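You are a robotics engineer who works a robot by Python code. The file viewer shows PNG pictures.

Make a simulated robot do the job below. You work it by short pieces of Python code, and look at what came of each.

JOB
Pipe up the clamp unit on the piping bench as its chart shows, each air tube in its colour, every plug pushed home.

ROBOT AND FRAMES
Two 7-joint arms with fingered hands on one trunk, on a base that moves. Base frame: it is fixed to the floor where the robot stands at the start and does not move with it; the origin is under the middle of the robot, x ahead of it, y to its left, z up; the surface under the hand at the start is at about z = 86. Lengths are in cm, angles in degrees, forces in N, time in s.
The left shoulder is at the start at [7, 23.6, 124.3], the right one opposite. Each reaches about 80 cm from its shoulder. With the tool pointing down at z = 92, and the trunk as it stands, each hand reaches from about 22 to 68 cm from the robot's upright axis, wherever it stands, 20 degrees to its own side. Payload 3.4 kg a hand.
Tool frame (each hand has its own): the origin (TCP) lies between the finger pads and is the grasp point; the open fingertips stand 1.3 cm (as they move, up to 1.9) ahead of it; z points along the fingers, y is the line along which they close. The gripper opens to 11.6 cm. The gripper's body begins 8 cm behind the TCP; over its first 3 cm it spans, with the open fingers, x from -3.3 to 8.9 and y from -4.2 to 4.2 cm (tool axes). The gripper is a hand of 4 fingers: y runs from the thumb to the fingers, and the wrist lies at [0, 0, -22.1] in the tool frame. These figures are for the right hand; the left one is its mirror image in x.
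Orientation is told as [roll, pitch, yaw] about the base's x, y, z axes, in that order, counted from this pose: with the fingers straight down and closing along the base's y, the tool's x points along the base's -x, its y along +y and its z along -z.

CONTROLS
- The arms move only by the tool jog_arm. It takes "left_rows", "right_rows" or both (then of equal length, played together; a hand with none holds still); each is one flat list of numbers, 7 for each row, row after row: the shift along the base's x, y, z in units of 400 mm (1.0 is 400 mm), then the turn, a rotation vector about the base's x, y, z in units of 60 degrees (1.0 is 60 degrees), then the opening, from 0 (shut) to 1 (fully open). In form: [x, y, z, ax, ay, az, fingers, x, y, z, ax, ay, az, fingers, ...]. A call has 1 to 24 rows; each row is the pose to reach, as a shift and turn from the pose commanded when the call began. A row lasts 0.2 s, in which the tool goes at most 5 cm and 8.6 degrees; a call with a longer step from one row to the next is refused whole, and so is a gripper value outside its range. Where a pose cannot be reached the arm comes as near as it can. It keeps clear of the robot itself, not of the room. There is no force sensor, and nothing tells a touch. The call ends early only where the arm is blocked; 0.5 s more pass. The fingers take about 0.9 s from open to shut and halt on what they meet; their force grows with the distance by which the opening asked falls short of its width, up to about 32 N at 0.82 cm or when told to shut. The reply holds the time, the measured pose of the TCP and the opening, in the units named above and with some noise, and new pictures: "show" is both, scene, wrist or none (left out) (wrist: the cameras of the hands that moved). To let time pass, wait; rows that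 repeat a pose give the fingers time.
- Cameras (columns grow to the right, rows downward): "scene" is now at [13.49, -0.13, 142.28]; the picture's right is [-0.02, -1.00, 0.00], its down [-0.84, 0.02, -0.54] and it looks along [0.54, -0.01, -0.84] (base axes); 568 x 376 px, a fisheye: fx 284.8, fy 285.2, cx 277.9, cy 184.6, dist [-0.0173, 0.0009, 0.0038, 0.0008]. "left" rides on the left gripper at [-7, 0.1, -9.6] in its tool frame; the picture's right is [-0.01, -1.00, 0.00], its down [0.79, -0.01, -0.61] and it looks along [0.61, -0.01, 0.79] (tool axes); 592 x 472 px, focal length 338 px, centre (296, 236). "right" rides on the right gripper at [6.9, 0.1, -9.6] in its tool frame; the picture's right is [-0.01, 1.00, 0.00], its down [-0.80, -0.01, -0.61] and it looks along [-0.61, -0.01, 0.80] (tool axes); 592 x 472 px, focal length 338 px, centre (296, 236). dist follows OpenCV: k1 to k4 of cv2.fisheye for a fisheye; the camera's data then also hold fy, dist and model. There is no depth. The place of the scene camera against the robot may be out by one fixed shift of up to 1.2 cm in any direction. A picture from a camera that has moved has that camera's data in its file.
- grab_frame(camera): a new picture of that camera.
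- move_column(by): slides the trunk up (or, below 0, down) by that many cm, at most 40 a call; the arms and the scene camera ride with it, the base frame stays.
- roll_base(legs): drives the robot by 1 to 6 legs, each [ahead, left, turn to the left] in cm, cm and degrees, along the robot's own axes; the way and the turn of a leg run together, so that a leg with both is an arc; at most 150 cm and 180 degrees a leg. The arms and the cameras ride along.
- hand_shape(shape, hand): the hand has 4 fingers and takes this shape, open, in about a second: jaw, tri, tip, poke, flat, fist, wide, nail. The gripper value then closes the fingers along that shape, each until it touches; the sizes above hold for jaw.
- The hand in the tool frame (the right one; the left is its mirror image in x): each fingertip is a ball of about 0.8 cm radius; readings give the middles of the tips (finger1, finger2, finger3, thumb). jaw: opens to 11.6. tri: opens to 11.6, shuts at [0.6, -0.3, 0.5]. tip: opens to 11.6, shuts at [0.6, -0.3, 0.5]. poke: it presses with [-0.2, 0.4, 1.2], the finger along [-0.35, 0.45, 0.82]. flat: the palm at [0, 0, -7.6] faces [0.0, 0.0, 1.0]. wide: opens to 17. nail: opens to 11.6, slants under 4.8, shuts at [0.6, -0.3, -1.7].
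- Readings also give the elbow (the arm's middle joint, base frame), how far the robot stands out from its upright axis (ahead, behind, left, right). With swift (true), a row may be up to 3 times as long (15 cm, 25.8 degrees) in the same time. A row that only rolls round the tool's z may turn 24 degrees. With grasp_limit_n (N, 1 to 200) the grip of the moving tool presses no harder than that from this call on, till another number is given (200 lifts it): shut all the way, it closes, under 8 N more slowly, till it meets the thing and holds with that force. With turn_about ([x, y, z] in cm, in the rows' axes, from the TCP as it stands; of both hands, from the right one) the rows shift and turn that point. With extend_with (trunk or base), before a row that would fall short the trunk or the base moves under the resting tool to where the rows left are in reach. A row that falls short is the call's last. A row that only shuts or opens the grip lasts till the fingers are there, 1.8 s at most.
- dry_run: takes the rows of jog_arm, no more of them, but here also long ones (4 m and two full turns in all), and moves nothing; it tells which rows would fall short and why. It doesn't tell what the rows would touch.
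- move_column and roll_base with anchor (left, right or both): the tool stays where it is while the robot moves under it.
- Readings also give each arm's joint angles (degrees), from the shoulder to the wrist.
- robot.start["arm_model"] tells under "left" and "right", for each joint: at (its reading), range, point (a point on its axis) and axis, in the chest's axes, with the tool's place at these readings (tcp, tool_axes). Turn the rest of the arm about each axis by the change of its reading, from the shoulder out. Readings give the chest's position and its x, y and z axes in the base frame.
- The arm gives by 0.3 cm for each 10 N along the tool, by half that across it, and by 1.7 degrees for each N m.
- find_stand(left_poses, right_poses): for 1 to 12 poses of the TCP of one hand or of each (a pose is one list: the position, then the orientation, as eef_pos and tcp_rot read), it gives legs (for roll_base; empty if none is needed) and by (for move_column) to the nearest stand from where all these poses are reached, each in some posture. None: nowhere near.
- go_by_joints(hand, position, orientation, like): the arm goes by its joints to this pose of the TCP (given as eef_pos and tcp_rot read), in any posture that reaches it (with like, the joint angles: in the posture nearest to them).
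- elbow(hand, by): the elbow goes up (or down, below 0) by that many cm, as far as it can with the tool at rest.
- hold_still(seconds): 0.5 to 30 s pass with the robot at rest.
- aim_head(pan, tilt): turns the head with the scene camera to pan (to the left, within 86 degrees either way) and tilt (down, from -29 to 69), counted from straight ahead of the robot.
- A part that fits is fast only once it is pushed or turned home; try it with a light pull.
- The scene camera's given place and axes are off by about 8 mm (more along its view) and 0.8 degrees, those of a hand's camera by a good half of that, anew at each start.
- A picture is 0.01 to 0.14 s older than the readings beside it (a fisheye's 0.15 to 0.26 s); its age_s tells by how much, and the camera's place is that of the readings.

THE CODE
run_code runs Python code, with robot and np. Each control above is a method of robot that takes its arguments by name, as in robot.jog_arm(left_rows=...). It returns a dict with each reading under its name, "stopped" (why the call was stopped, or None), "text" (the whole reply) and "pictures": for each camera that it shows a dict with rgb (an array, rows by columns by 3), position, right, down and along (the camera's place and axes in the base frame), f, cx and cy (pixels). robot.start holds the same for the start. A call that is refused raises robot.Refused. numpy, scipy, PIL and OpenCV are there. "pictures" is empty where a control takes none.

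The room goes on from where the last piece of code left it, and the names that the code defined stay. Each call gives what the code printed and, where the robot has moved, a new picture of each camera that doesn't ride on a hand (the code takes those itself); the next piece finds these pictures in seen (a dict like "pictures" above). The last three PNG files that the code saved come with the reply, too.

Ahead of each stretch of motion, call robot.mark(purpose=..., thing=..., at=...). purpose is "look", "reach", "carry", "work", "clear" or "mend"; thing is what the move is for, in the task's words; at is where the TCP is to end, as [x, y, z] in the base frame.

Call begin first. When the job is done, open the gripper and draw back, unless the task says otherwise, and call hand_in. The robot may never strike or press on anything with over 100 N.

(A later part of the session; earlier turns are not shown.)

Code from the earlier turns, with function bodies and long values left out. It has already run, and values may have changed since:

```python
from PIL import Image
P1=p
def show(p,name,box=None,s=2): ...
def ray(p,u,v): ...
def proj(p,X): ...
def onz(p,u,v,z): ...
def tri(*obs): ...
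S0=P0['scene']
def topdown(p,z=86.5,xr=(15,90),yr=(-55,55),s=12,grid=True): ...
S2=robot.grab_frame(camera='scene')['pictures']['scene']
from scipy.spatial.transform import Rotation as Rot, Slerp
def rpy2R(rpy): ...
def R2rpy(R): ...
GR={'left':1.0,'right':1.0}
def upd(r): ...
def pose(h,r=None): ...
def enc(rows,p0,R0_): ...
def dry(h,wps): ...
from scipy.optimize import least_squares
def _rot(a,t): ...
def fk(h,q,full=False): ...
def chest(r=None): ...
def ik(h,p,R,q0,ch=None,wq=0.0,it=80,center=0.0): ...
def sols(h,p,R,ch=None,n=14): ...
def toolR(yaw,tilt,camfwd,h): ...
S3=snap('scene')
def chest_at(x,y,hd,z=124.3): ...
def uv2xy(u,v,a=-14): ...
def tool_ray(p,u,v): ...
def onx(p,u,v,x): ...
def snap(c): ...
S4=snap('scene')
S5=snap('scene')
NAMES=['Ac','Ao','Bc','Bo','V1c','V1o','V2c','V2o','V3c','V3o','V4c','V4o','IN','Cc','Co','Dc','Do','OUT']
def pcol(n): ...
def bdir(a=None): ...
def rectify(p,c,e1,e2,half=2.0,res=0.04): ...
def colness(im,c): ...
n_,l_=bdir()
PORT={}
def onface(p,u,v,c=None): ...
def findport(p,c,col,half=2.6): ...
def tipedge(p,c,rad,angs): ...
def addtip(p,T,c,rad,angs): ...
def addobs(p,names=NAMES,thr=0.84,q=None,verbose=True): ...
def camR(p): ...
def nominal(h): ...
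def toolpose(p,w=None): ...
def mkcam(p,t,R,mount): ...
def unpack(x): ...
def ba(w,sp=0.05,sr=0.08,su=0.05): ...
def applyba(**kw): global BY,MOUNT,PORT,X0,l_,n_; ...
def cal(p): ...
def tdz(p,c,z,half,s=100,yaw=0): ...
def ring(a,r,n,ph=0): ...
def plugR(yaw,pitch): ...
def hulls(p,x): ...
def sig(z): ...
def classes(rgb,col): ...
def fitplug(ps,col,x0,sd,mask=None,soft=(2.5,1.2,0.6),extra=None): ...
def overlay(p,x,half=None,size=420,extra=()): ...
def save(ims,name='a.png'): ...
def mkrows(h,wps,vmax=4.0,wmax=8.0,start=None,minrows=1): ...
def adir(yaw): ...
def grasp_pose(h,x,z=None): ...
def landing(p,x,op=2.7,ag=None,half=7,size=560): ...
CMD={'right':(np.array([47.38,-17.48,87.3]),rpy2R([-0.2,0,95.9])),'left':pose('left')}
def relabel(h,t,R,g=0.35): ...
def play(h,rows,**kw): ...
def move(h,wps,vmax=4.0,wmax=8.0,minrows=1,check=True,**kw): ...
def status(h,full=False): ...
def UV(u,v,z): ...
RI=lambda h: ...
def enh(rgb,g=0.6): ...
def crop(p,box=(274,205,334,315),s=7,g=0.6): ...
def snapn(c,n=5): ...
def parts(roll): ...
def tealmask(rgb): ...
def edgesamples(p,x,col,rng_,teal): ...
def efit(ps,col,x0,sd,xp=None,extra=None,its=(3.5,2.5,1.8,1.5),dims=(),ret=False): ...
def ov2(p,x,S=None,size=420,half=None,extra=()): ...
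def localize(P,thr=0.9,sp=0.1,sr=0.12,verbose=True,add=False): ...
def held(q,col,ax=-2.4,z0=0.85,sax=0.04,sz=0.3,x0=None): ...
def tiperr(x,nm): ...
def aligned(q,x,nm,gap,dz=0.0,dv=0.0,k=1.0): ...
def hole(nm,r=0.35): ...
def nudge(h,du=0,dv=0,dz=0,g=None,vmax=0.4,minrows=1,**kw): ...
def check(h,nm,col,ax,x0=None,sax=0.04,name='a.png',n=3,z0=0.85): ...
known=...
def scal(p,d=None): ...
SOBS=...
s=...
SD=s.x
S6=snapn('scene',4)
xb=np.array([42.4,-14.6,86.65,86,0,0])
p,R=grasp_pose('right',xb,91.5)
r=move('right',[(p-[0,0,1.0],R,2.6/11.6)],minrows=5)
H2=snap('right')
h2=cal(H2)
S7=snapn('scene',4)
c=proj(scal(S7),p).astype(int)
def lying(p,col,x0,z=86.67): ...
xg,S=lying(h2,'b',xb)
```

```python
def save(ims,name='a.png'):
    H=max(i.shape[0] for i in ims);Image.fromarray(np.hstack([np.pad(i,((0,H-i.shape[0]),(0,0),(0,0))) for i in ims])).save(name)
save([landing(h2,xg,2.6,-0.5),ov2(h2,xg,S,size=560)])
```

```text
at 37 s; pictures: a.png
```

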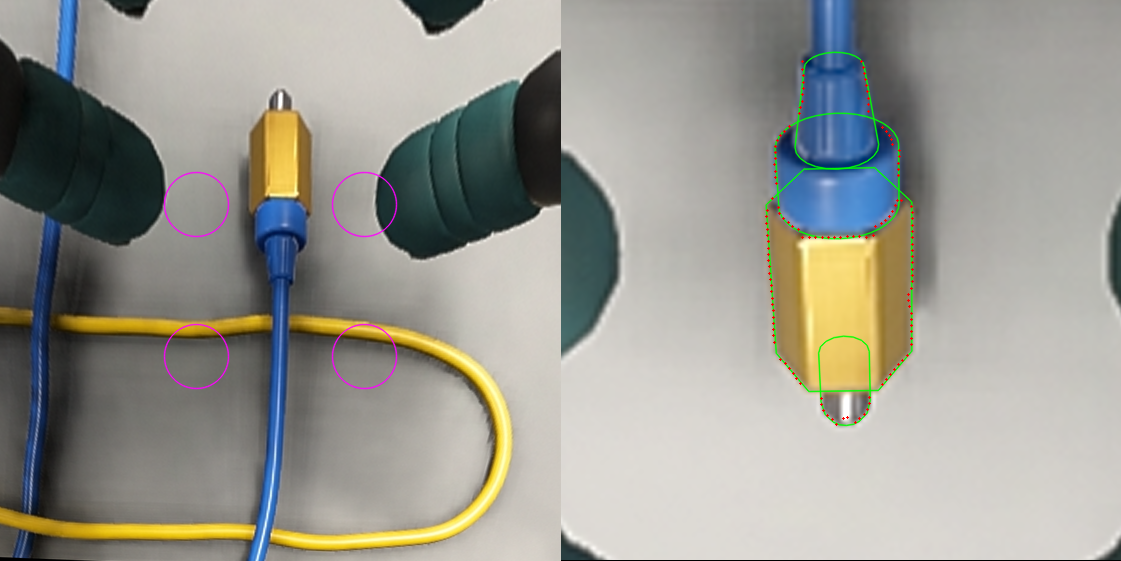

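```python
AG=-0.5
relabel('right',*h2['tcp'],0.5)
p,R=grasp_pose('right',xg,85.05)
r=move('right',[(p+[0,0,1],R,None),(p,R,None)],vmax=[1.8,0.6]);status('right',True)
G0=snap('right');g0=cal(G0);print(g0['tcp'][0])
xa,info=efit([g0],'b',xg,[1,1,1,10,1.5,10]);print(xa,g0['tcp'][1].T@(xa[:3]-g0['tcp'][0]))
r=upd(robot.jog_arm(right_rows=[0,0,0,0,0,0,0],grasp_limit_n=200));GR['right']=0;status('right',True)
G1=snap('right');g1=cal(G1)
xb_,info=efit([g1],'b',xa,[1,1,1,10,8,20]);print(xb_,g1['tcp'][1].T@(xb_[:3]-g1['tcp'][0]))
bx=(264,235,344,355)
save([crop(G0,bx,6),crop(G1,bx,6)]);show(G1,'b.png',s=1.2)
```

```text
right t 38.9 pos [ 42.55 -16.97  85.16] err(u,v,z) [-0.05 -0.09  0.11] roterr [-0.2  0.1 -0.2] open 2.58 stop None
  tips [[1.92, 2.0, -1.81], [-1.89, 2.02, -1.78], [-1.87, -2.06, -1.8], [1.95, -2.03, -1.83]] q [84.2, 43.8, -116.0, 114.9, 72.0, -65.2, -116.0]
[ 42.63 -16.93  85.18]
[ 42.67 -14.46  86.75  88.12  -0.98   2.5 ] [-2.47  0.04 -1.57]
right t 39.7 pos [ 42.6  -16.99  85.14] err(u,v,z) [ 0.01 -0.1   0.09] roterr [-0.1  0.  -0.2] open 1.02 stop None
  tips [[1.87, 1.29, -1.79], [-1.88, 1.43, -1.73], [-1.84, -1.38, -1.72], [1.88, -1.16, -1.79]] q [84.1, 43.8, -115.9, 114.9, 72.0, -65.1, -116.0]
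[ 42.8  -14.52  86.81  87.77  -2.36   6.26] [-2.43 -0.04 -1.66]
at 40 s; pictures: scene, a.png, b.png
```

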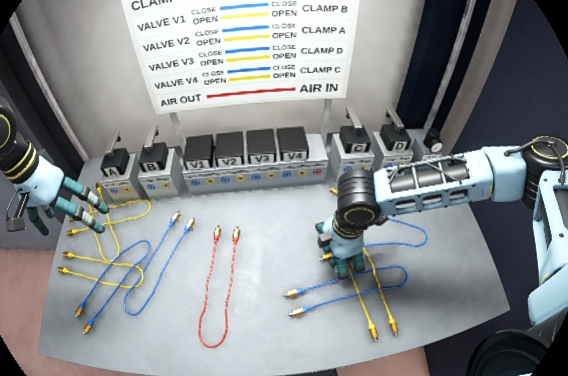

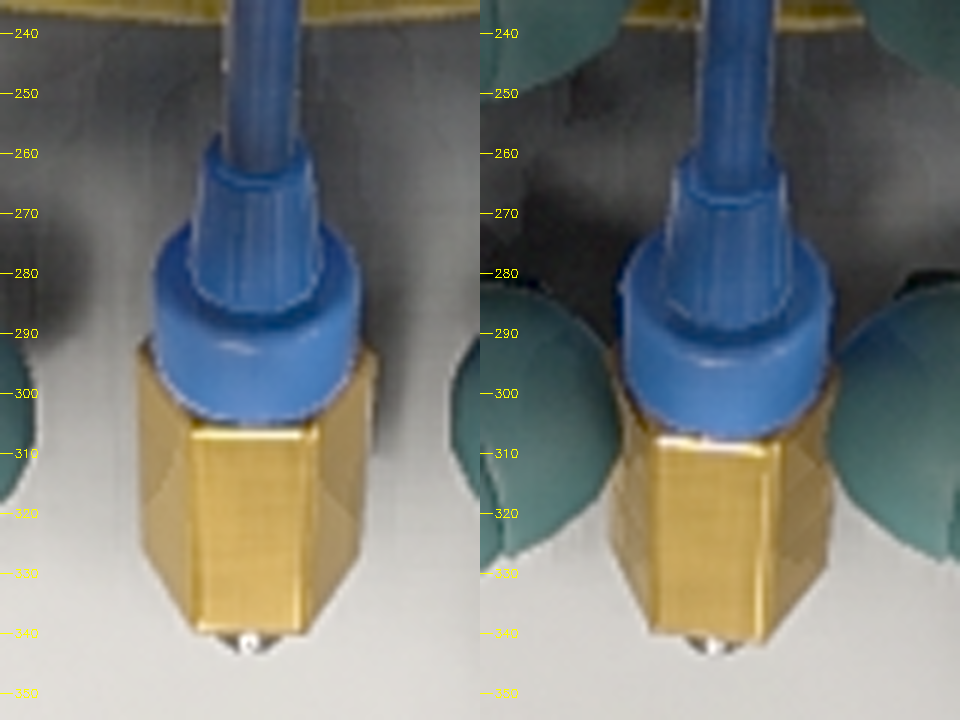

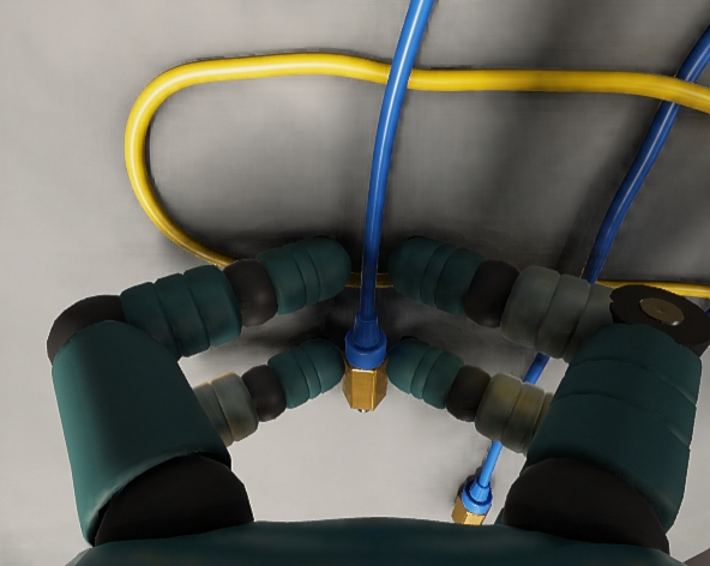

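```python
pre=PORT['V4c']-n_*(4.45+1.5)+[0,0,-1.55]
robot.mark(purpose="carry",thing="blue air tube plug to valve V4 CLOSE",at=(pre+n_*2.5).tolist())
r=move('right',[(CMD['right'][0]+[0,0,1.6],None,None),(CMD['right'][0]+[0,0,4],None,None),(pre-n_*3.5+[0,0,0.3],RI('right'),None),(pre,None,None)],vmax=[0.9,1.8,4,2]);status('right',True)
P,q,x=check('right','V4c','b',-2.45,z0=-1.55);show(P,'b.png',s=1.2)
```

```text
right t 44.0 pos [ 57.62 -12.26  89.33] err(u,v,z) [ 0.15 -0.13 -0.22] roterr [-0.1 -0.2  0. ] open 0.0 stop None
  tips [[1.89, 0.45, -1.89], [-1.85, 0.36, -2.2], [-1.86, -0.48, -2.25], [1.9, -0.41, -1.89]] q [80.6, 20.0, -100.0, 77.5, 83.7, -75.1, -30.4]
held: tool [-2.44 -1.11 -0.76] dyaw -28.9 dpitch 18.4 roll -36 n 69 cost 68.2
  tip-port u,v,z,yaw,pitch [ -1.76  -2.06  -0.29 -28.83  18.54]  true-cmd [ 0.1  -0.04 -0.14]
at 44 s; pictures: scene, a.png, b.png
```

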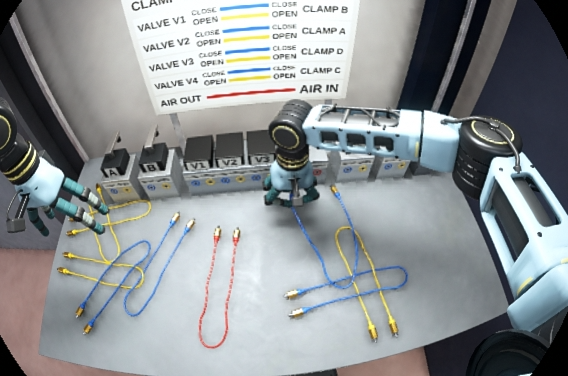

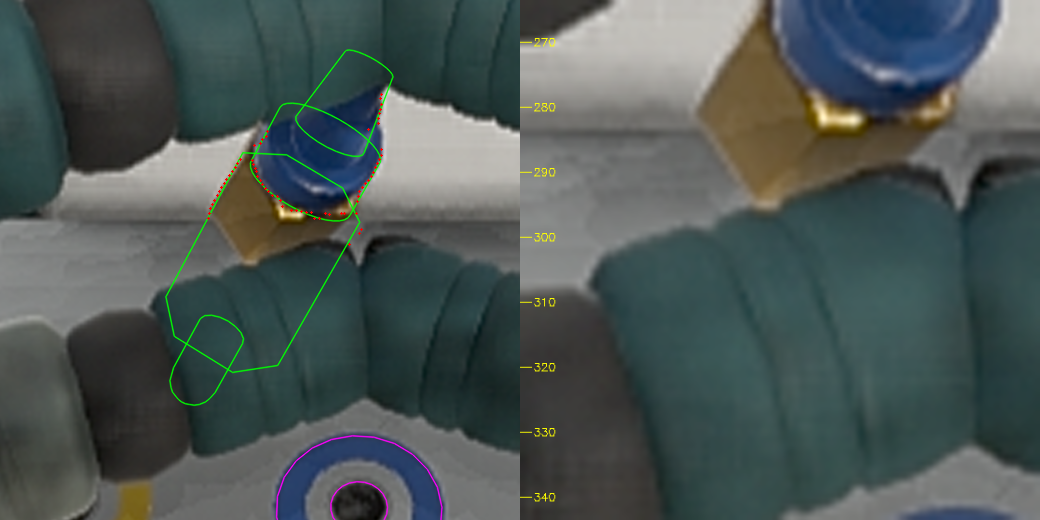

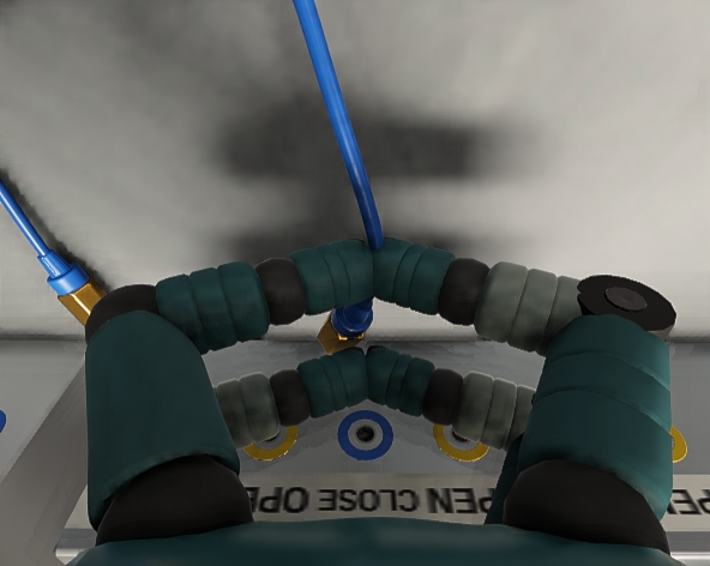

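```python
p=UV(51.5,3,86.0)
robot.mark(purpose="mend",thing="blue air tube plug",at=p.tolist())
r=move('right',[(UV(55.5,3,88),None,None),(p,None,None)],vmax=[2,1.5])
r=move('right',[(p+[0,0,0.3],None,0.25),(UV(49.5,3,91),None,0.4)],vmax=[0.1,2])
r=upd(robot.hand_shape(shape='tip',hand='right'));GR['right']=1.0;status('right',True)
H3=snap('right');h3=localize(H3,add=True);show(H3,'a.png',s=1.5)
```

```text
right t 49.4 pos [48.58 -9.74 90.83] err(u,v,z) [-0.04 -0.08 -0.17] roterr [-0.1  0.1 -0.3] open 11.32 stop None
  tips [[1.86, 6.5, 0.47], [-1.97, 6.49, 0.51], [-1.88, -6.58, 0.4], [1.87, -6.34, 0.5]] q [82.9, 28.9, -102.8, 103.6, 79.7, -75.8, -12.4]
loc [('V4o', 0.93), ('Co', 0.96)] shift uvz [ 0.04 -0.02  0.08] rot [ 0.04 -0.04 -0.03] res [-0.   0.1  0.  -0.1]
at 49 s; pictures: scene, a.png
```

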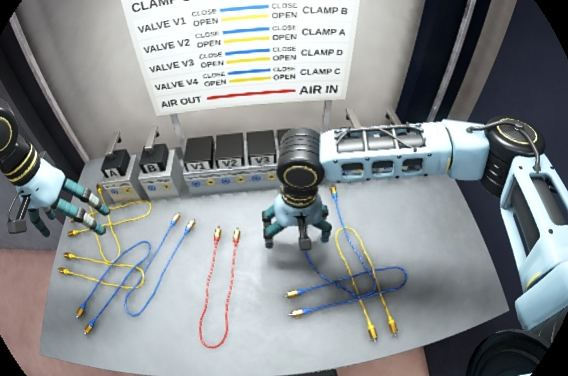

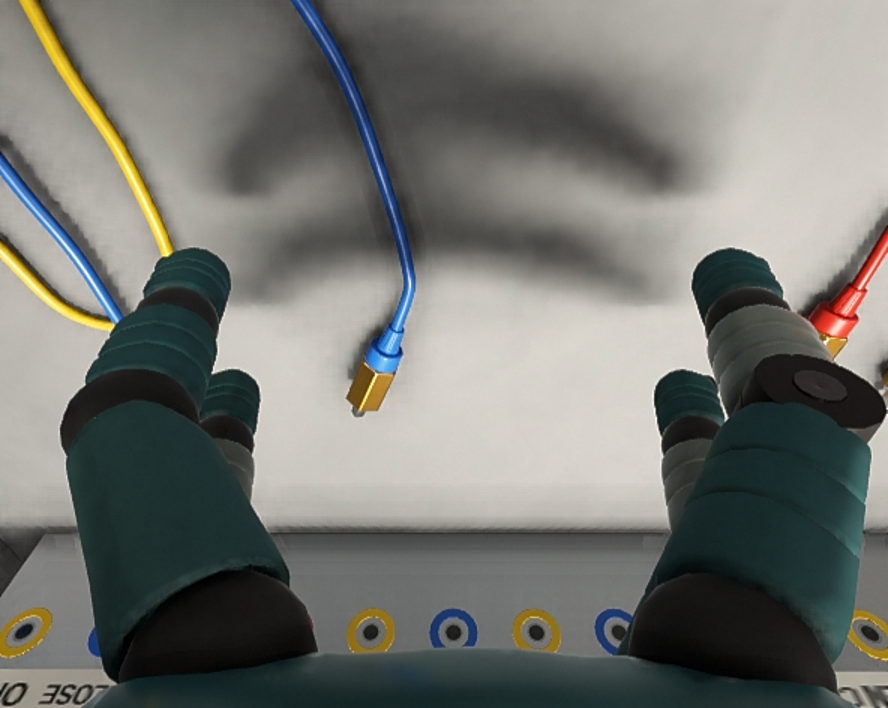

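```python
def guess(p,tip,tail,z=86.67):
    a=onz(p,*tip,z);b=onz(p,*tail,z);d=a-b;return np.r_[a[:2]-d[:2]/np.linalg.norm(d)*2.0,z,np.degrees(np.arctan2(d[1],d[0])),0,0]
xg,S=lying(h3,'b',guess(h3,(357/1.5,416/1.5),(397/1.5,330/1.5)))
def top(xr=(15,72),yr=(-55,25),s=11): return topdown(scal(snapn('scene',4)),86.6,xr,yr,s)
save([landing(h3,xg,2.6,-0.5,size=480),ov2(h3,xg,S,size=480)]);Image.fromarray(top()).save('b.png')
```

```text
lying [ 52.24 -13.89  86.66 -37.96  -1.15 -16.26] 104 22.5
at 49 s; pictures: a.png, b.png
```

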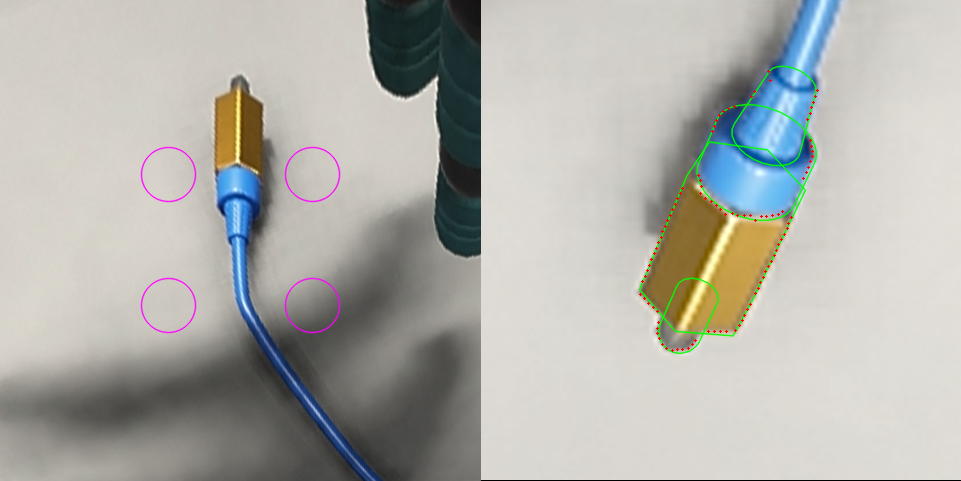

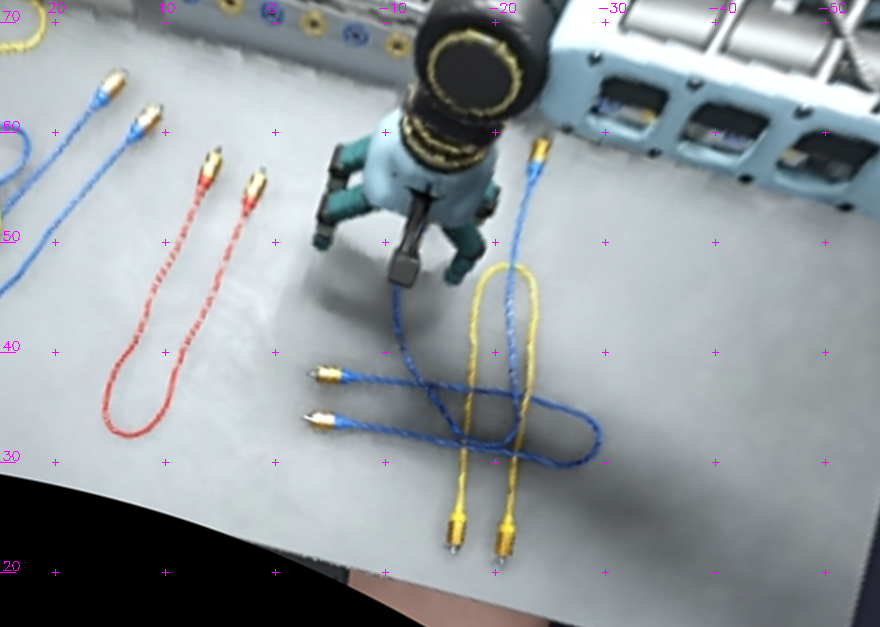

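```python
relabel('right',*h3['tcp'],0.7)
p,R=grasp_pose('right',xg,86.95)
robot.mark(purpose="reach",thing="blue air tube plug",at=p.tolist())
r=move('right',[(p+[0,0,2.5],R,2.5/11.6),(p+[0,0,1],R,None),(p,R,None)],vmax=[1.2,1,0.6],wmax=6);status('right',True)
def intool(P,col,x0,sd=[1,1,1,10,8,20]):
    q=cal(P);x,info=efit([q],col,x0,sd);t,R=q['tcp'];print('   plug',x,'tool',R.T@(x[:3]-t),info['n'],info['cost']);return x
G0=snap('right');xa=intool(G0,'b',xg,[1,1,1,10,1.5,10])
r=upd(robot.jog_arm(right_rows=[0,0,0,0,0,0,0],grasp_limit_n=14));GR['right']=0;status('right',True)
G1=snap('right');xb_=intool(G1,'b',xa)
robot.mark(purpose="carry",thing="blue air tube plug to valve V4 CLOSE",at=(PORT['V4c']-n_*3.5).tolist())
r=nudge('right',dz=2.4,vmax=0.8);status('right',True)
G2=snap('right');xc=intool(G2,'b',xb_+[0,0,2.0,0,0,0])
bx=(269,175,339,315)
save([crop(G0,bx,6),crop(G1,bx,6),crop(G2,bx,6)])
```

```text
right t 51.8 pos [ 50.43 -12.43  87.17] err(u,v,z) [0.08 0.01 0.22] roterr [-0.1 -0.   0.5] open 2.15 stop None
  tips [[1.85, 1.11, 0.18], [-1.97, 1.33, 0.22], [-1.88, -1.4, 0.18], [1.82, -1.47, 0.23]] q [79.0, 29.4, -103.9, 96.4, 77.6, -72.3, 3.6]
   plug [ 52.12 -13.69  86.75 -37.24  -0.41 -22.05] tool [-2.25 -0.03  0.42] 111 13.2
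right t 52.8 pos [ 50.46 -12.43  87.19] err(u,v,z) [0.11 0.02 0.24] roterr [-0.3 -0.1  0.4] open 1.48 stop None
  tips [[2.0, 0.5, 0.05], [-1.85, 1.25, 0.27], [-1.91, -1.29, 0.32], [1.89, -0.71, 0.24]] q [79.1, 29.4, -104.0, 96.6, 77.3, -72.3, 3.9]
   plug [ 52.16 -13.74  86.83 -37.38  -0.75 -20.12] tool [-2.22 -0.02  0.43] 107 15.7
right t 54.5 pos [ 50.52 -12.33  89.28] err(u,v,z) [ 0.14  0.13 -0.07] roterr [ 0.1 -0.2 -0. ] open 1.15 stop None
  tips [[1.86, 0.51, 0.06], [-1.85, 1.25, 0.27], [-1.88, -1.2, 0.32], [1.89, -0.71, 0.24]] q [80.8, 30.7, -102.4, 98.9, 78.9, -74.4, 4.5]
   plug [ 52.42 -13.8   88.45 -38.01  -2.63 -16.9 ] tool [-2.46  0.01  0.79] 101 18.3
at 55 s; pictures: scene, a.png
```

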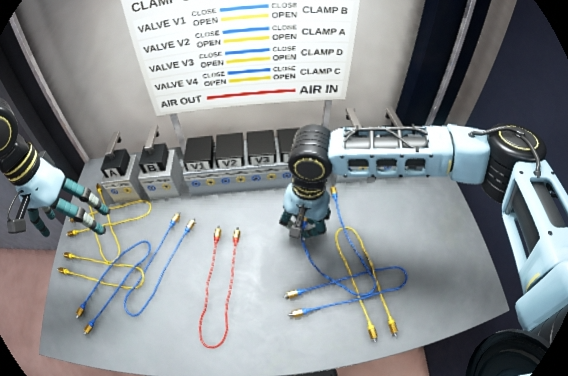

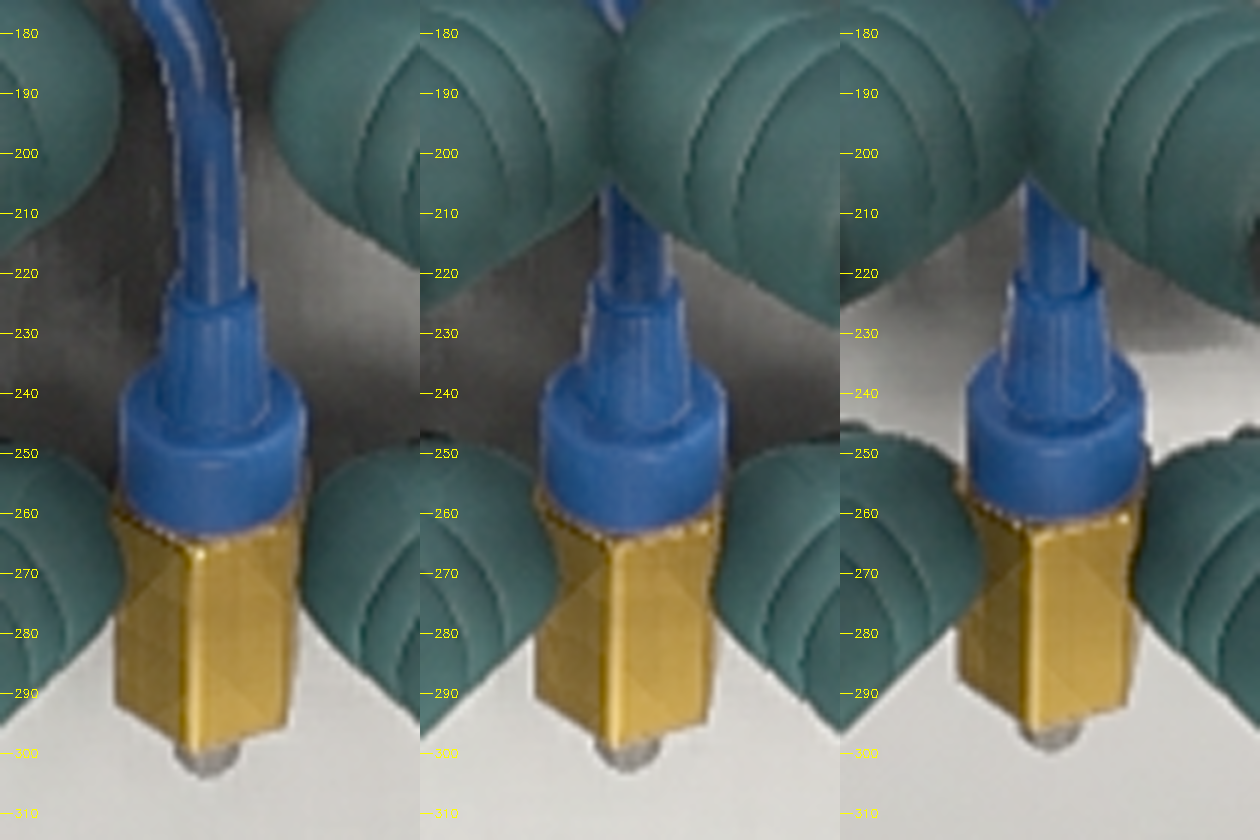

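```python
pre=PORT['V4c']-n_*(4.3+1.5)+[0,0,0.7]
r=move('right',[(pre-n_*2.0,RI('right'),None),(pre,None,None)],vmax=[2.5,1.5],wmax=6);status('right',True)
P,q,x=check('right','V4c','b',-2.3,z0=0.65)
x_,S=held(q,'b',ax=-2.3,z0=0.65,sax=1,sz=1)
save([crop(G2,bx,5),crop(P,bx,5)],'b.png')
```

```text
right t 62.0 pos [ 57.6  -12.23  91.85] err(u,v,z) [-0.03 -0.11  0.05] roterr [-0.2  0.1 -0.1] open 1.14 stop None
  tips [[1.86, 0.51, 0.06], [-1.85, 1.25, 0.27], [-1.88, -1.2, 0.32], [1.89, -0.71, 0.24]] q [82.4, 20.8, -98.5, 79.2, 84.8, -77.8, -29.8]
held: tool [-2.31  0.01  0.68] dyaw 0.3 dpitch -3.0 roll -14 n 98 cost 21.5
  tip-port u,v,z,yaw,pitch [-1.59 -0.02 -0.02  0.32 -3.01]  true-cmd [-0.1  -0.04  0.07]
held: tool [-2.53  0.01  0.9 ] dyaw 0.3 dpitch -1.9 roll -14 n 99 cost 12.0
at 64 s; pictures: scene, a.png, b.png
```

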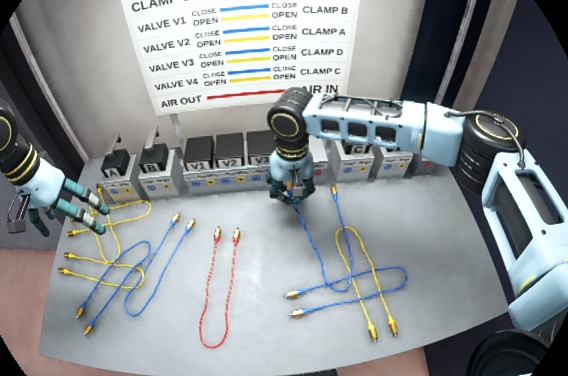

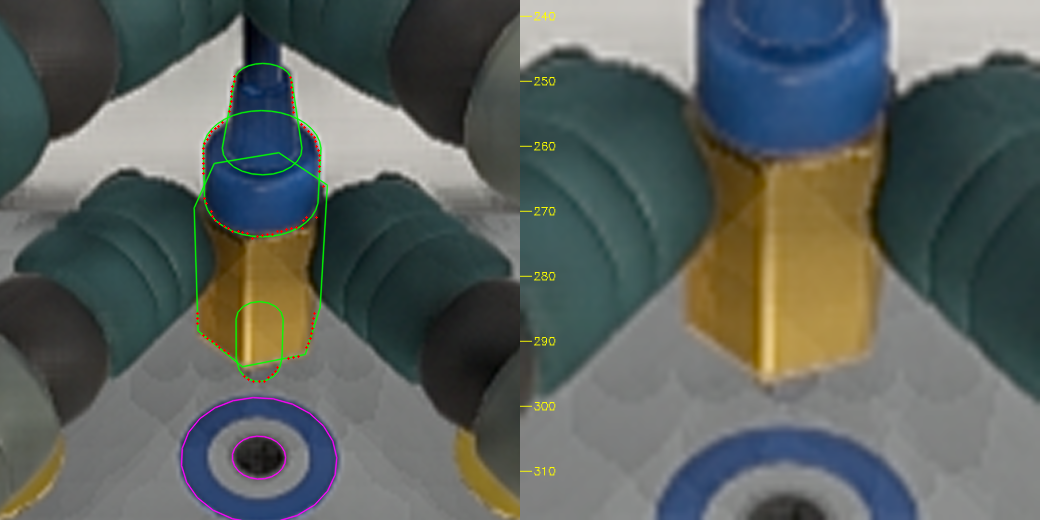

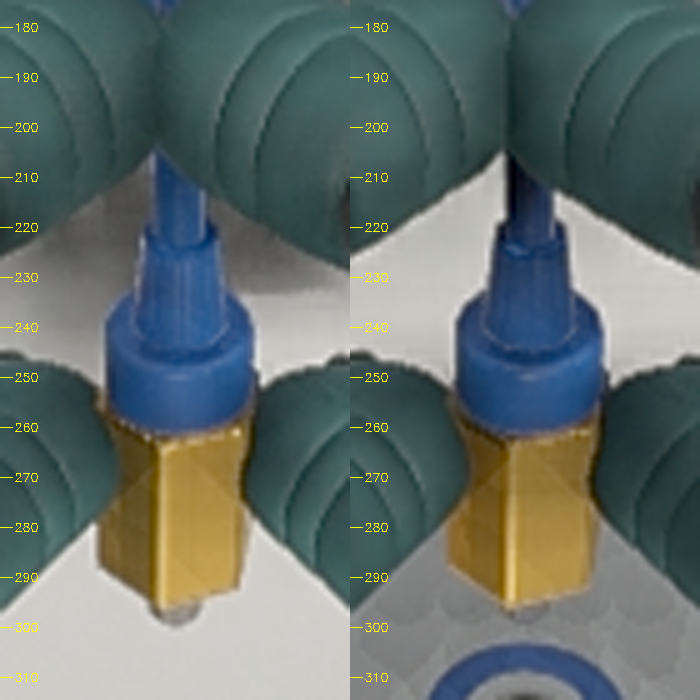

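```python
x,S=held(q,'b',ax=-2.35,z0=0.72)
CMD['right']=q['tcp']
p,R=aligned(q,x,'V4c',0.15)
robot.mark(purpose="work",thing="blue air tube plug into valve V4 CLOSE",at=(p+n_*1.2).tolist())
r=move('right',[(aligned(q,x,'V4c',0.8)[0],R,None),(p,R,None)],vmax=0.6);status('right')
Pa,q,x=check('right','V4c','b',-2.35,z0=0.72)
e=tiperr(x,'V4c')
r=nudge('right',0.35-e[0],-e[1],-e[2],vmax=0.2);status('right',True)
Pb,q,x=check('right','V4c','b',-2.35,z0=0.72)
bx=(269,195,339,325)
save([crop(P,bx,6),crop(Pa,bx,6),crop(Pb,bx,6)],'a.png')
```

```text
held: tool [-2.36  0.01  0.72] dyaw 0.3 dpitch -2.8 roll -13 n 99 cost 19.2
right t 65.4 pos [ 59.04 -12.53  91.62] err(u,v,z) [ 0.19 -0.03 -0.09] roterr [ 0.1 -0.2  0.2] open 1.14 stop None
held: tool [-2.36  0.01  0.7 ] dyaw 0.3 dpitch -2.9 roll -17 n 99 cost 26.3
  tip-port u,v,z,yaw,pitch [-0.05 -0.01 -0.1   0.2   0.03]  true-cmd [ 0.1  -0.03 -0.12]
right t 70.6 pos [ 59.31 -12.59  91.72] err(u,v,z) [ 0.06 -0.04 -0.08] roterr [ 0.1 -0.1  0.3] open 1.11 stop None
  tips [[1.86, 0.51, 0.06], [-1.85, 1.25, 0.27], [-1.88, -1.2, 0.32], [1.89, -0.71, 0.24]] q [83.1, 19.6, -99.8, 76.8, 83.7, -75.2, -30.5]
held: tool [-2.35 -0.02  0.73] dyaw -0.2 dpitch -6.1 roll -18 n 90 cost 21.5
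  tip-port u,v,z,yaw,pitch [ 0.22 -0.06 -0.11 -0.2  -3.27]  true-cmd [-0.01 -0.05 -0.09]
at 71 s; pictures: scene, a.png
```

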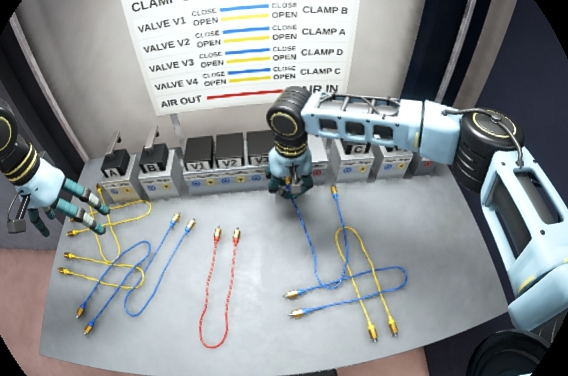

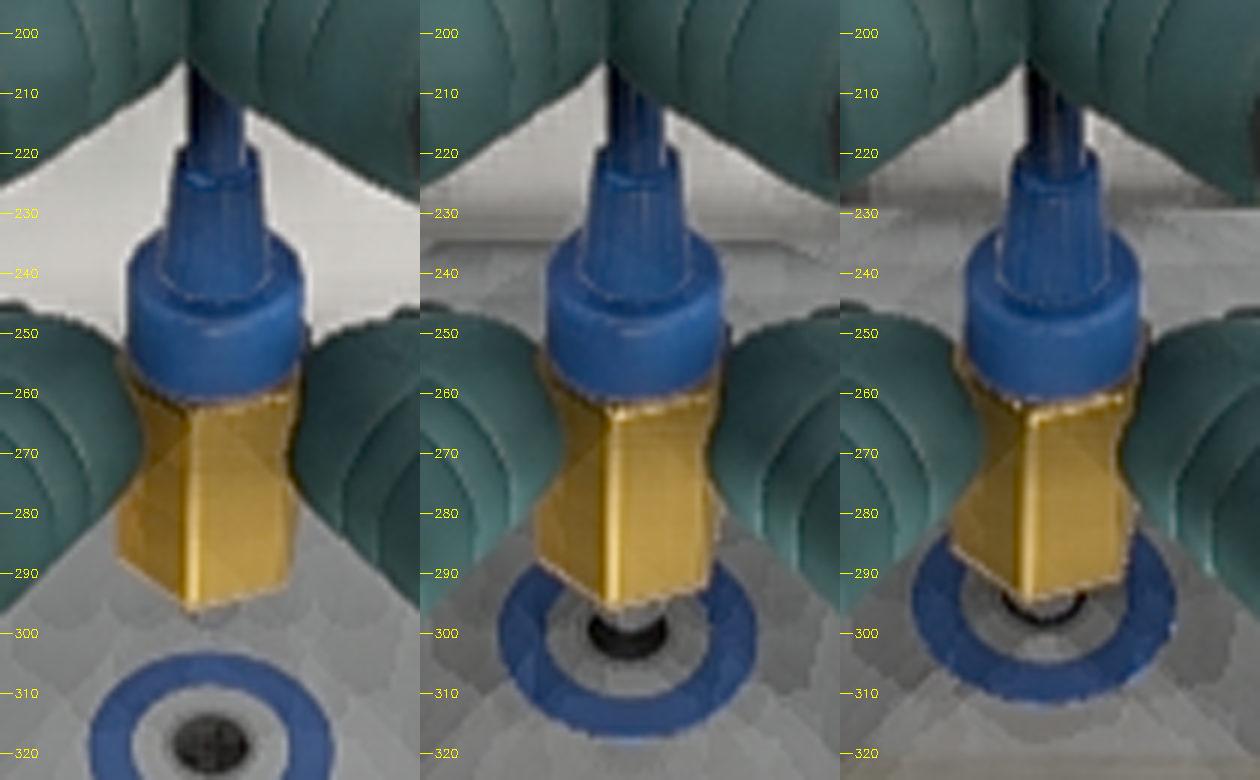

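```python
r=nudge('right',0.0,0.03,-0.14,vmax=0.2)
r=nudge('right',0.3,0.0,0,vmax=0.15);status('right',True)
Pc,q,x=check('right','V4c','b',-2.25,z0=0.62)
save([crop(Pb,bx,6),crop(Pc,bx,6)],'a.png')
```

```text
right t 71.9 pos [ 59.48 -12.62  91.65] err(u,v,z) [-0.07 -0.05 -0.01] roterr [ 0.  -0.   0.1] open 1.11 stop None
  tips [[1.86, 0.51, 0.06], [-1.85, 1.25, 0.27], [-1.88, -1.2, 0.32], [1.89, -0.71, 0.24]] q [82.9, 19.2, -99.7, 75.7, 83.7, -75.2, -31.2]
held: tool [-2.26 -0.02  0.65] dyaw -0.3 dpitch -3.6 roll -19 n 92 cost 30.4
  tip-port u,v,z,yaw,pitch [ 0.4  -0.   -0.04 -0.36 -0.82]  true-cmd [-0.05 -0.01 -0.04]
at 72 s; pictures: scene, a.png
```

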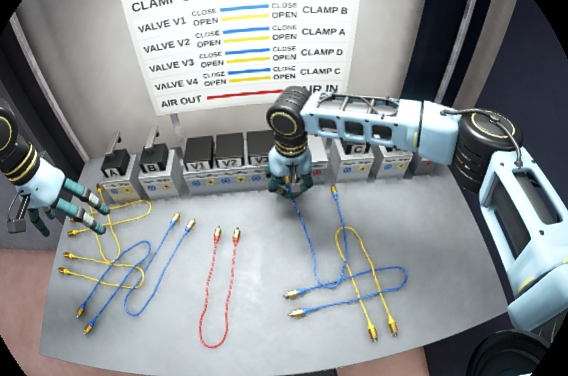

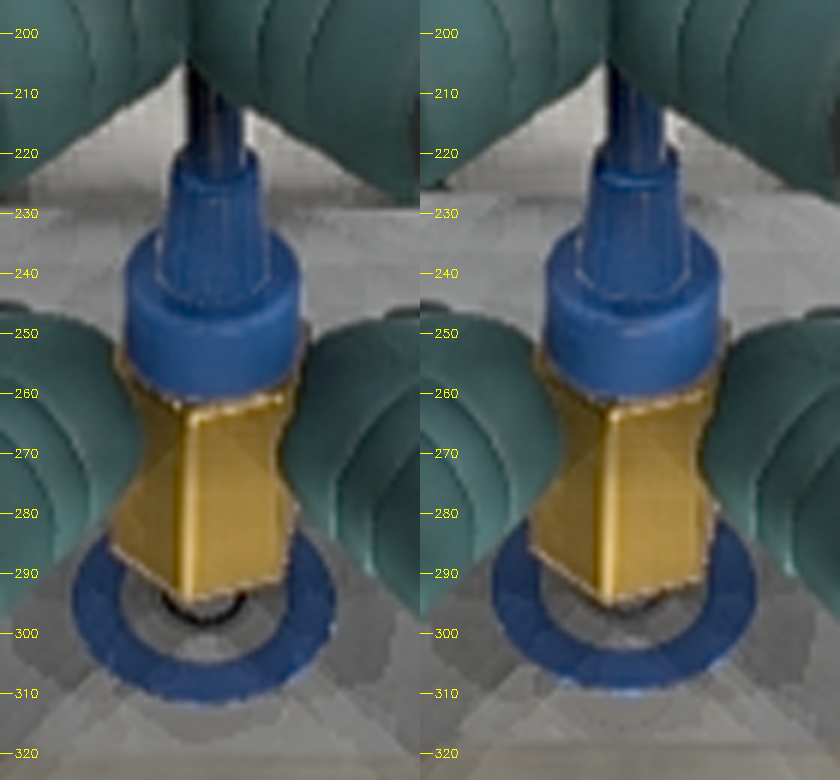

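```python
r=nudge('right',0.35,0.0,0,vmax=0.15);status('right',True)
Pd,q,x=check('right','V4c','b',-2.25,z0=0.62)
save([crop(Pc,bx,6),crop(Pd,bx,6)],'a.png')
```

```text
right t 72.9 pos [ 59.73 -12.68  91.47] err(u,v,z) [-0.16 -0.05 -0.19] roterr [0.1 0.1 0.4] open 1.11 stop None
  tips [[1.86, 0.51, 0.06], [-1.85, 1.25, 0.27], [-1.88, -1.2, 0.32], [1.89, -0.71, 0.24]] q [82.7, 18.6, -99.5, 74.4, 83.9, -75.2, -32.0]
held: tool [-2.26 -0.03  0.66] dyaw -0.6 dpitch -1.3 roll -18 n 95 cost 26.4
  tip-port u,v,z,yaw,pitch [ 0.63 -0.01 -0.04 -0.57  1.41]  true-cmd [-0.16 -0.   -0.1 ]
at 73 s; pictures: scene, a.png
```

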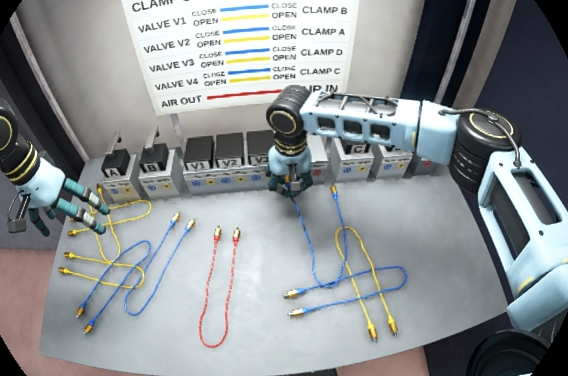

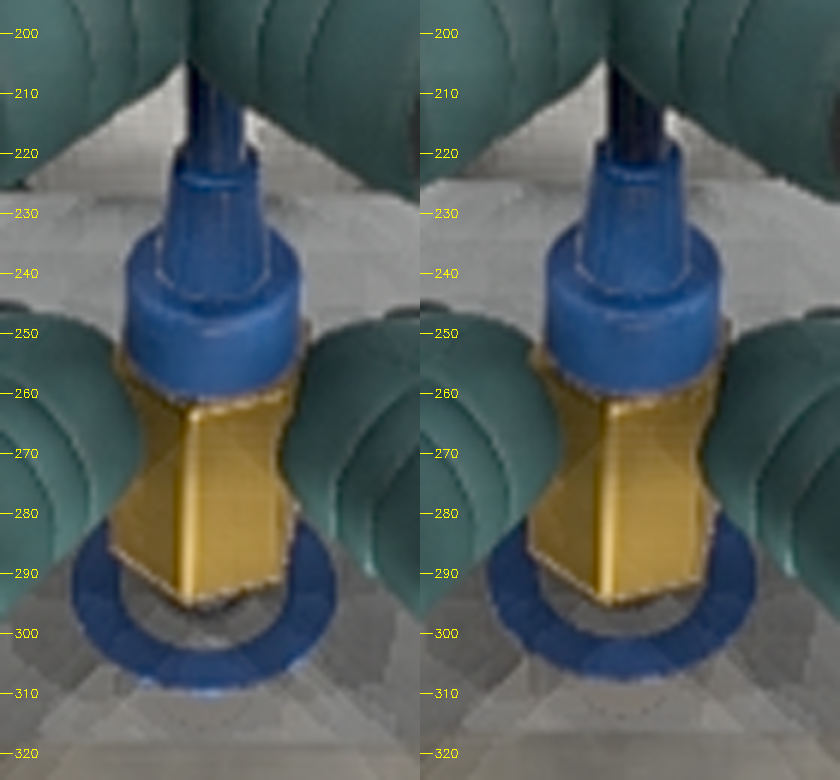

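```python
r=nudge('right',0.35,0.0,0.07,vmax=0.15);status('right',True)
Pe,q,x=check('right','V4c','b',-2.25,z0=0.62)
save([crop(Pd,bx,6),crop(Pe,bx,6)],'a.png')
```

```text
right t 74.2 pos [ 60.17 -12.72  91.55] err(u,v,z) [-0.07  0.03 -0.18] roterr [0.1 0.1 0.5] open 1.12 stop None
  tips [[1.86, 0.51, 0.06], [-1.85, 1.25, 0.27], [-1.88, -1.2, 0.32], [1.89, -0.71, 0.24]] q [82.6, 18.1, -99.3, 73.0, 84.2, -75.5, -33.0]
held: tool [-2.26 -0.02  0.65] dyaw -0.3 dpitch -1.4 roll -10 n 93 cost 26.8
  tip-port u,v,z,yaw,pitch [ 1.09  0.02  0.02 -0.21  1.19]  true-cmd [-0.06 -0.01 -0.11]
at 74 s; pictures: scene, a.png
```

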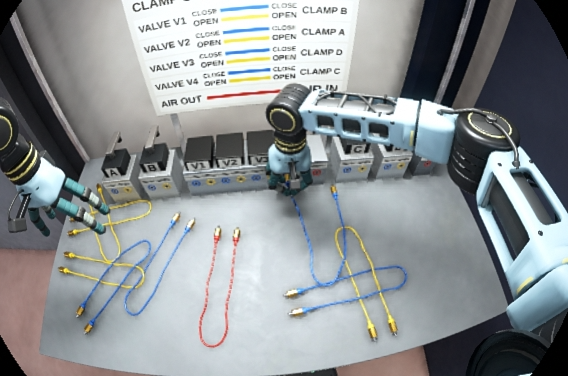

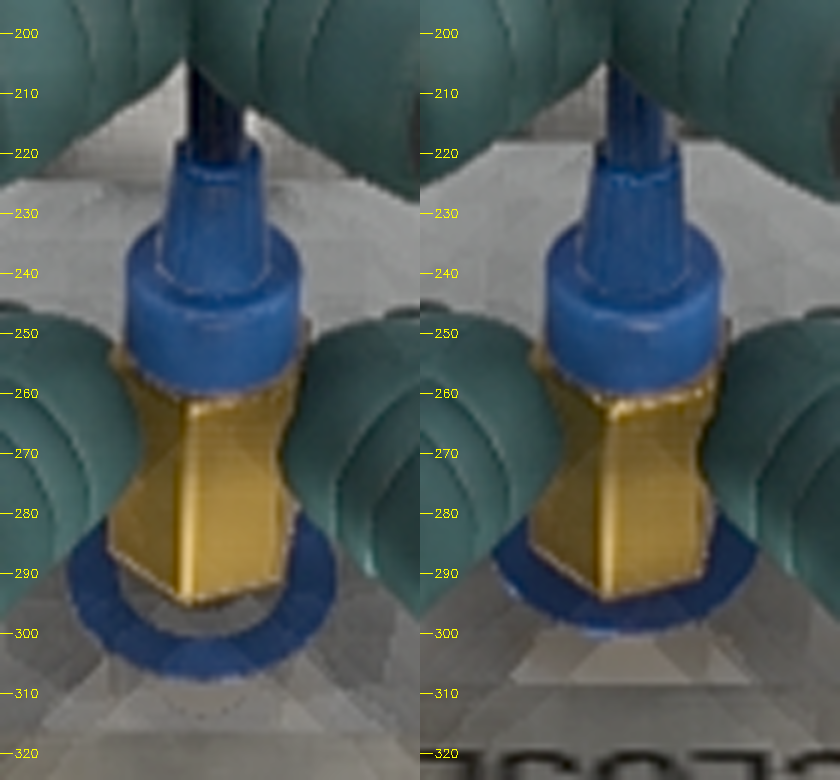

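```python
r=nudge('right',0.15,0.0,0,vmax=0.15);status('right')
Pf,q,x=check('right','V4c','b',-2.25,z0=0.62)
r=nudge('right',-0.42,0.0,0,vmax=0.15);status('right')
Pg,q,x=check('right','V4c','b',-2.25,z0=0.62)
save([crop(Pe,bx,6),crop(Pf,bx,6),crop(Pg,bx,6)],'a.png')
```

```text
right t 74.6 pos [ 60.22 -12.74  91.58] err(u,v,z) [-0.17  0.02 -0.15] roterr [0.1 0.1 0.5] open 1.12 stop None
held: tool [-2.26 -0.01  0.64] dyaw 0.0 dpitch -3.1 roll -8 n 91 cost 24.9
  tip-port u,v,z,yaw,pitch [ 1.14  0.02  0.    0.11 -0.51]  true-cmd [-0.15 -0.02 -0.08]
right t 76.3 pos [ 60.14 -12.71  91.57] err(u,v,z) [ 0.16  0.03 -0.16] roterr [ 0.1 -0.2  0.3] open 1.12 stop None
held: tool [-2.26 -0.02  0.57] dyaw 0.0 dpitch -4.1 roll -9 n 80 cost 23.5
  tip-port u,v,z,yaw,pitch [ 1.03 -0.    0.06 -0.01 -1.22]  true-cmd [ 0.16 -0.02 -0.07]
at 76 s; pictures: scene, a.png
```

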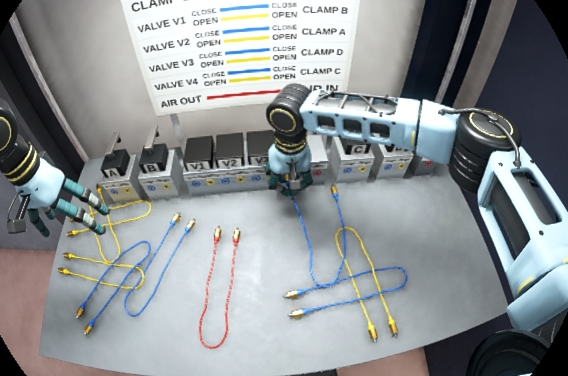

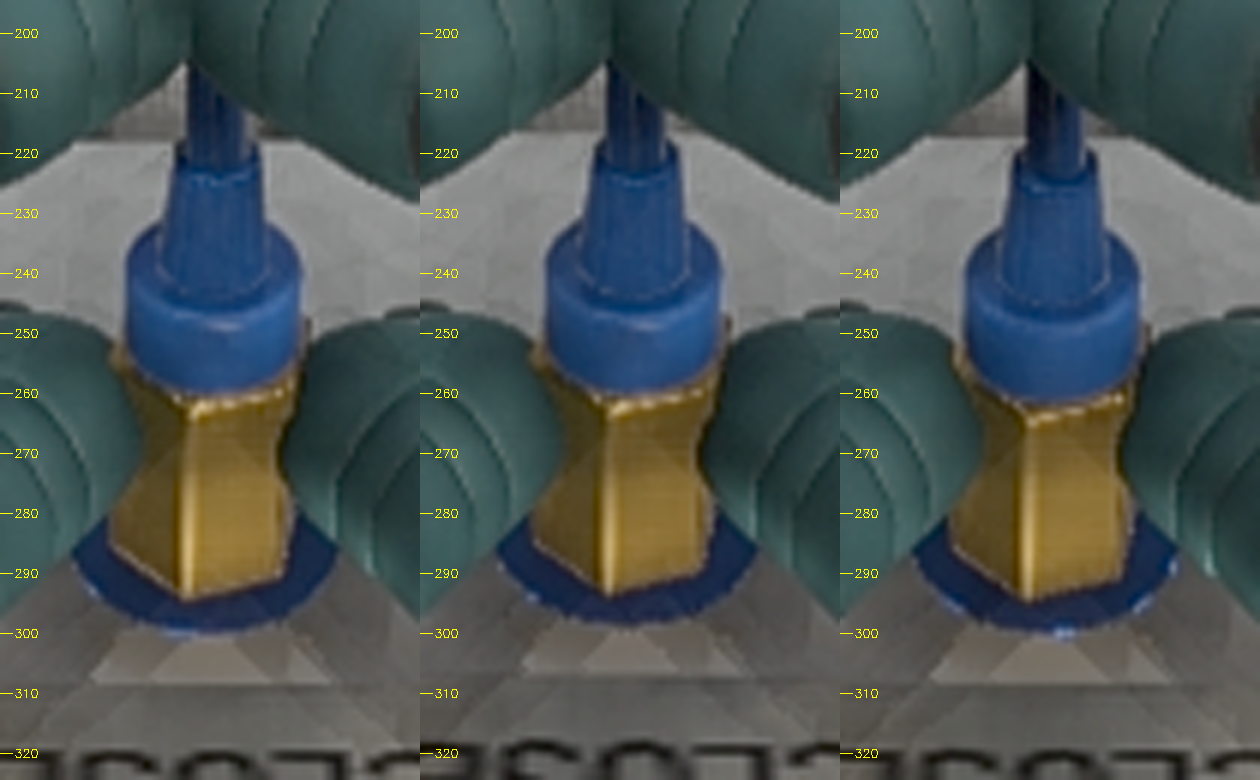

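```python
h='right';OPEN=2.5/11.6
robot.mark(purpose="clear",thing="blue air tube plug in valve V4 CLOSE",at=(CMD[h][0]+[0,0,3]-n_*2).tolist())
r=nudge(h,0.15,g=OPEN,minrows=3)
xb=np.array([58.2,-23.9,86.7,-12,0,0]);p,R=grasp_pose(h,xb,91.3);p=p-n_*0.8
r=move(h,[(CMD[h][0]+[0,0,2.6]-n_*0.7,None,None)],vmax=1.4)
Ph=snap(h)
robot.mark(purpose="reach",thing="blue air tube plug that fell",at=grasp_pose(h,xb)[0].tolist())
r=move(h,[(p+l_*4+[0,0,2.3],R,None),(p,R,None)],vmax=3);status(h,True)
H=snapn(h,2);hq=localize(H)
xg,S=lying(hq,'b',xb,86.72)
save([landing(hq,xg,2.5,-0.5,size=480),ov2(hq,xg,S,size=480)]);save([Ph['rgb'],H['rgb']],'b.png')
```

```text
right t 82.0 pos [ 55.18 -23.22  91.24] err(u,v,z) [ 0.1   0.   -0.06] roterr [ 0.3 -0.3 -0.2] open 2.45 stop None
  tips [[1.92, 1.97, 0.5], [-1.89, 2.07, 0.52], [-1.91, -2.05, 0.52], [1.91, -2.13, 0.57]] q [82.3, 38.7, -99.3, 87.0, 84.5, -75.2, -42.5]
no ports
lying [ 57.77 -23.94  86.7  -13.44  -0.75  -0.69] 129 15.4
at 82 s; pictures: scene, a.png, b.png
```

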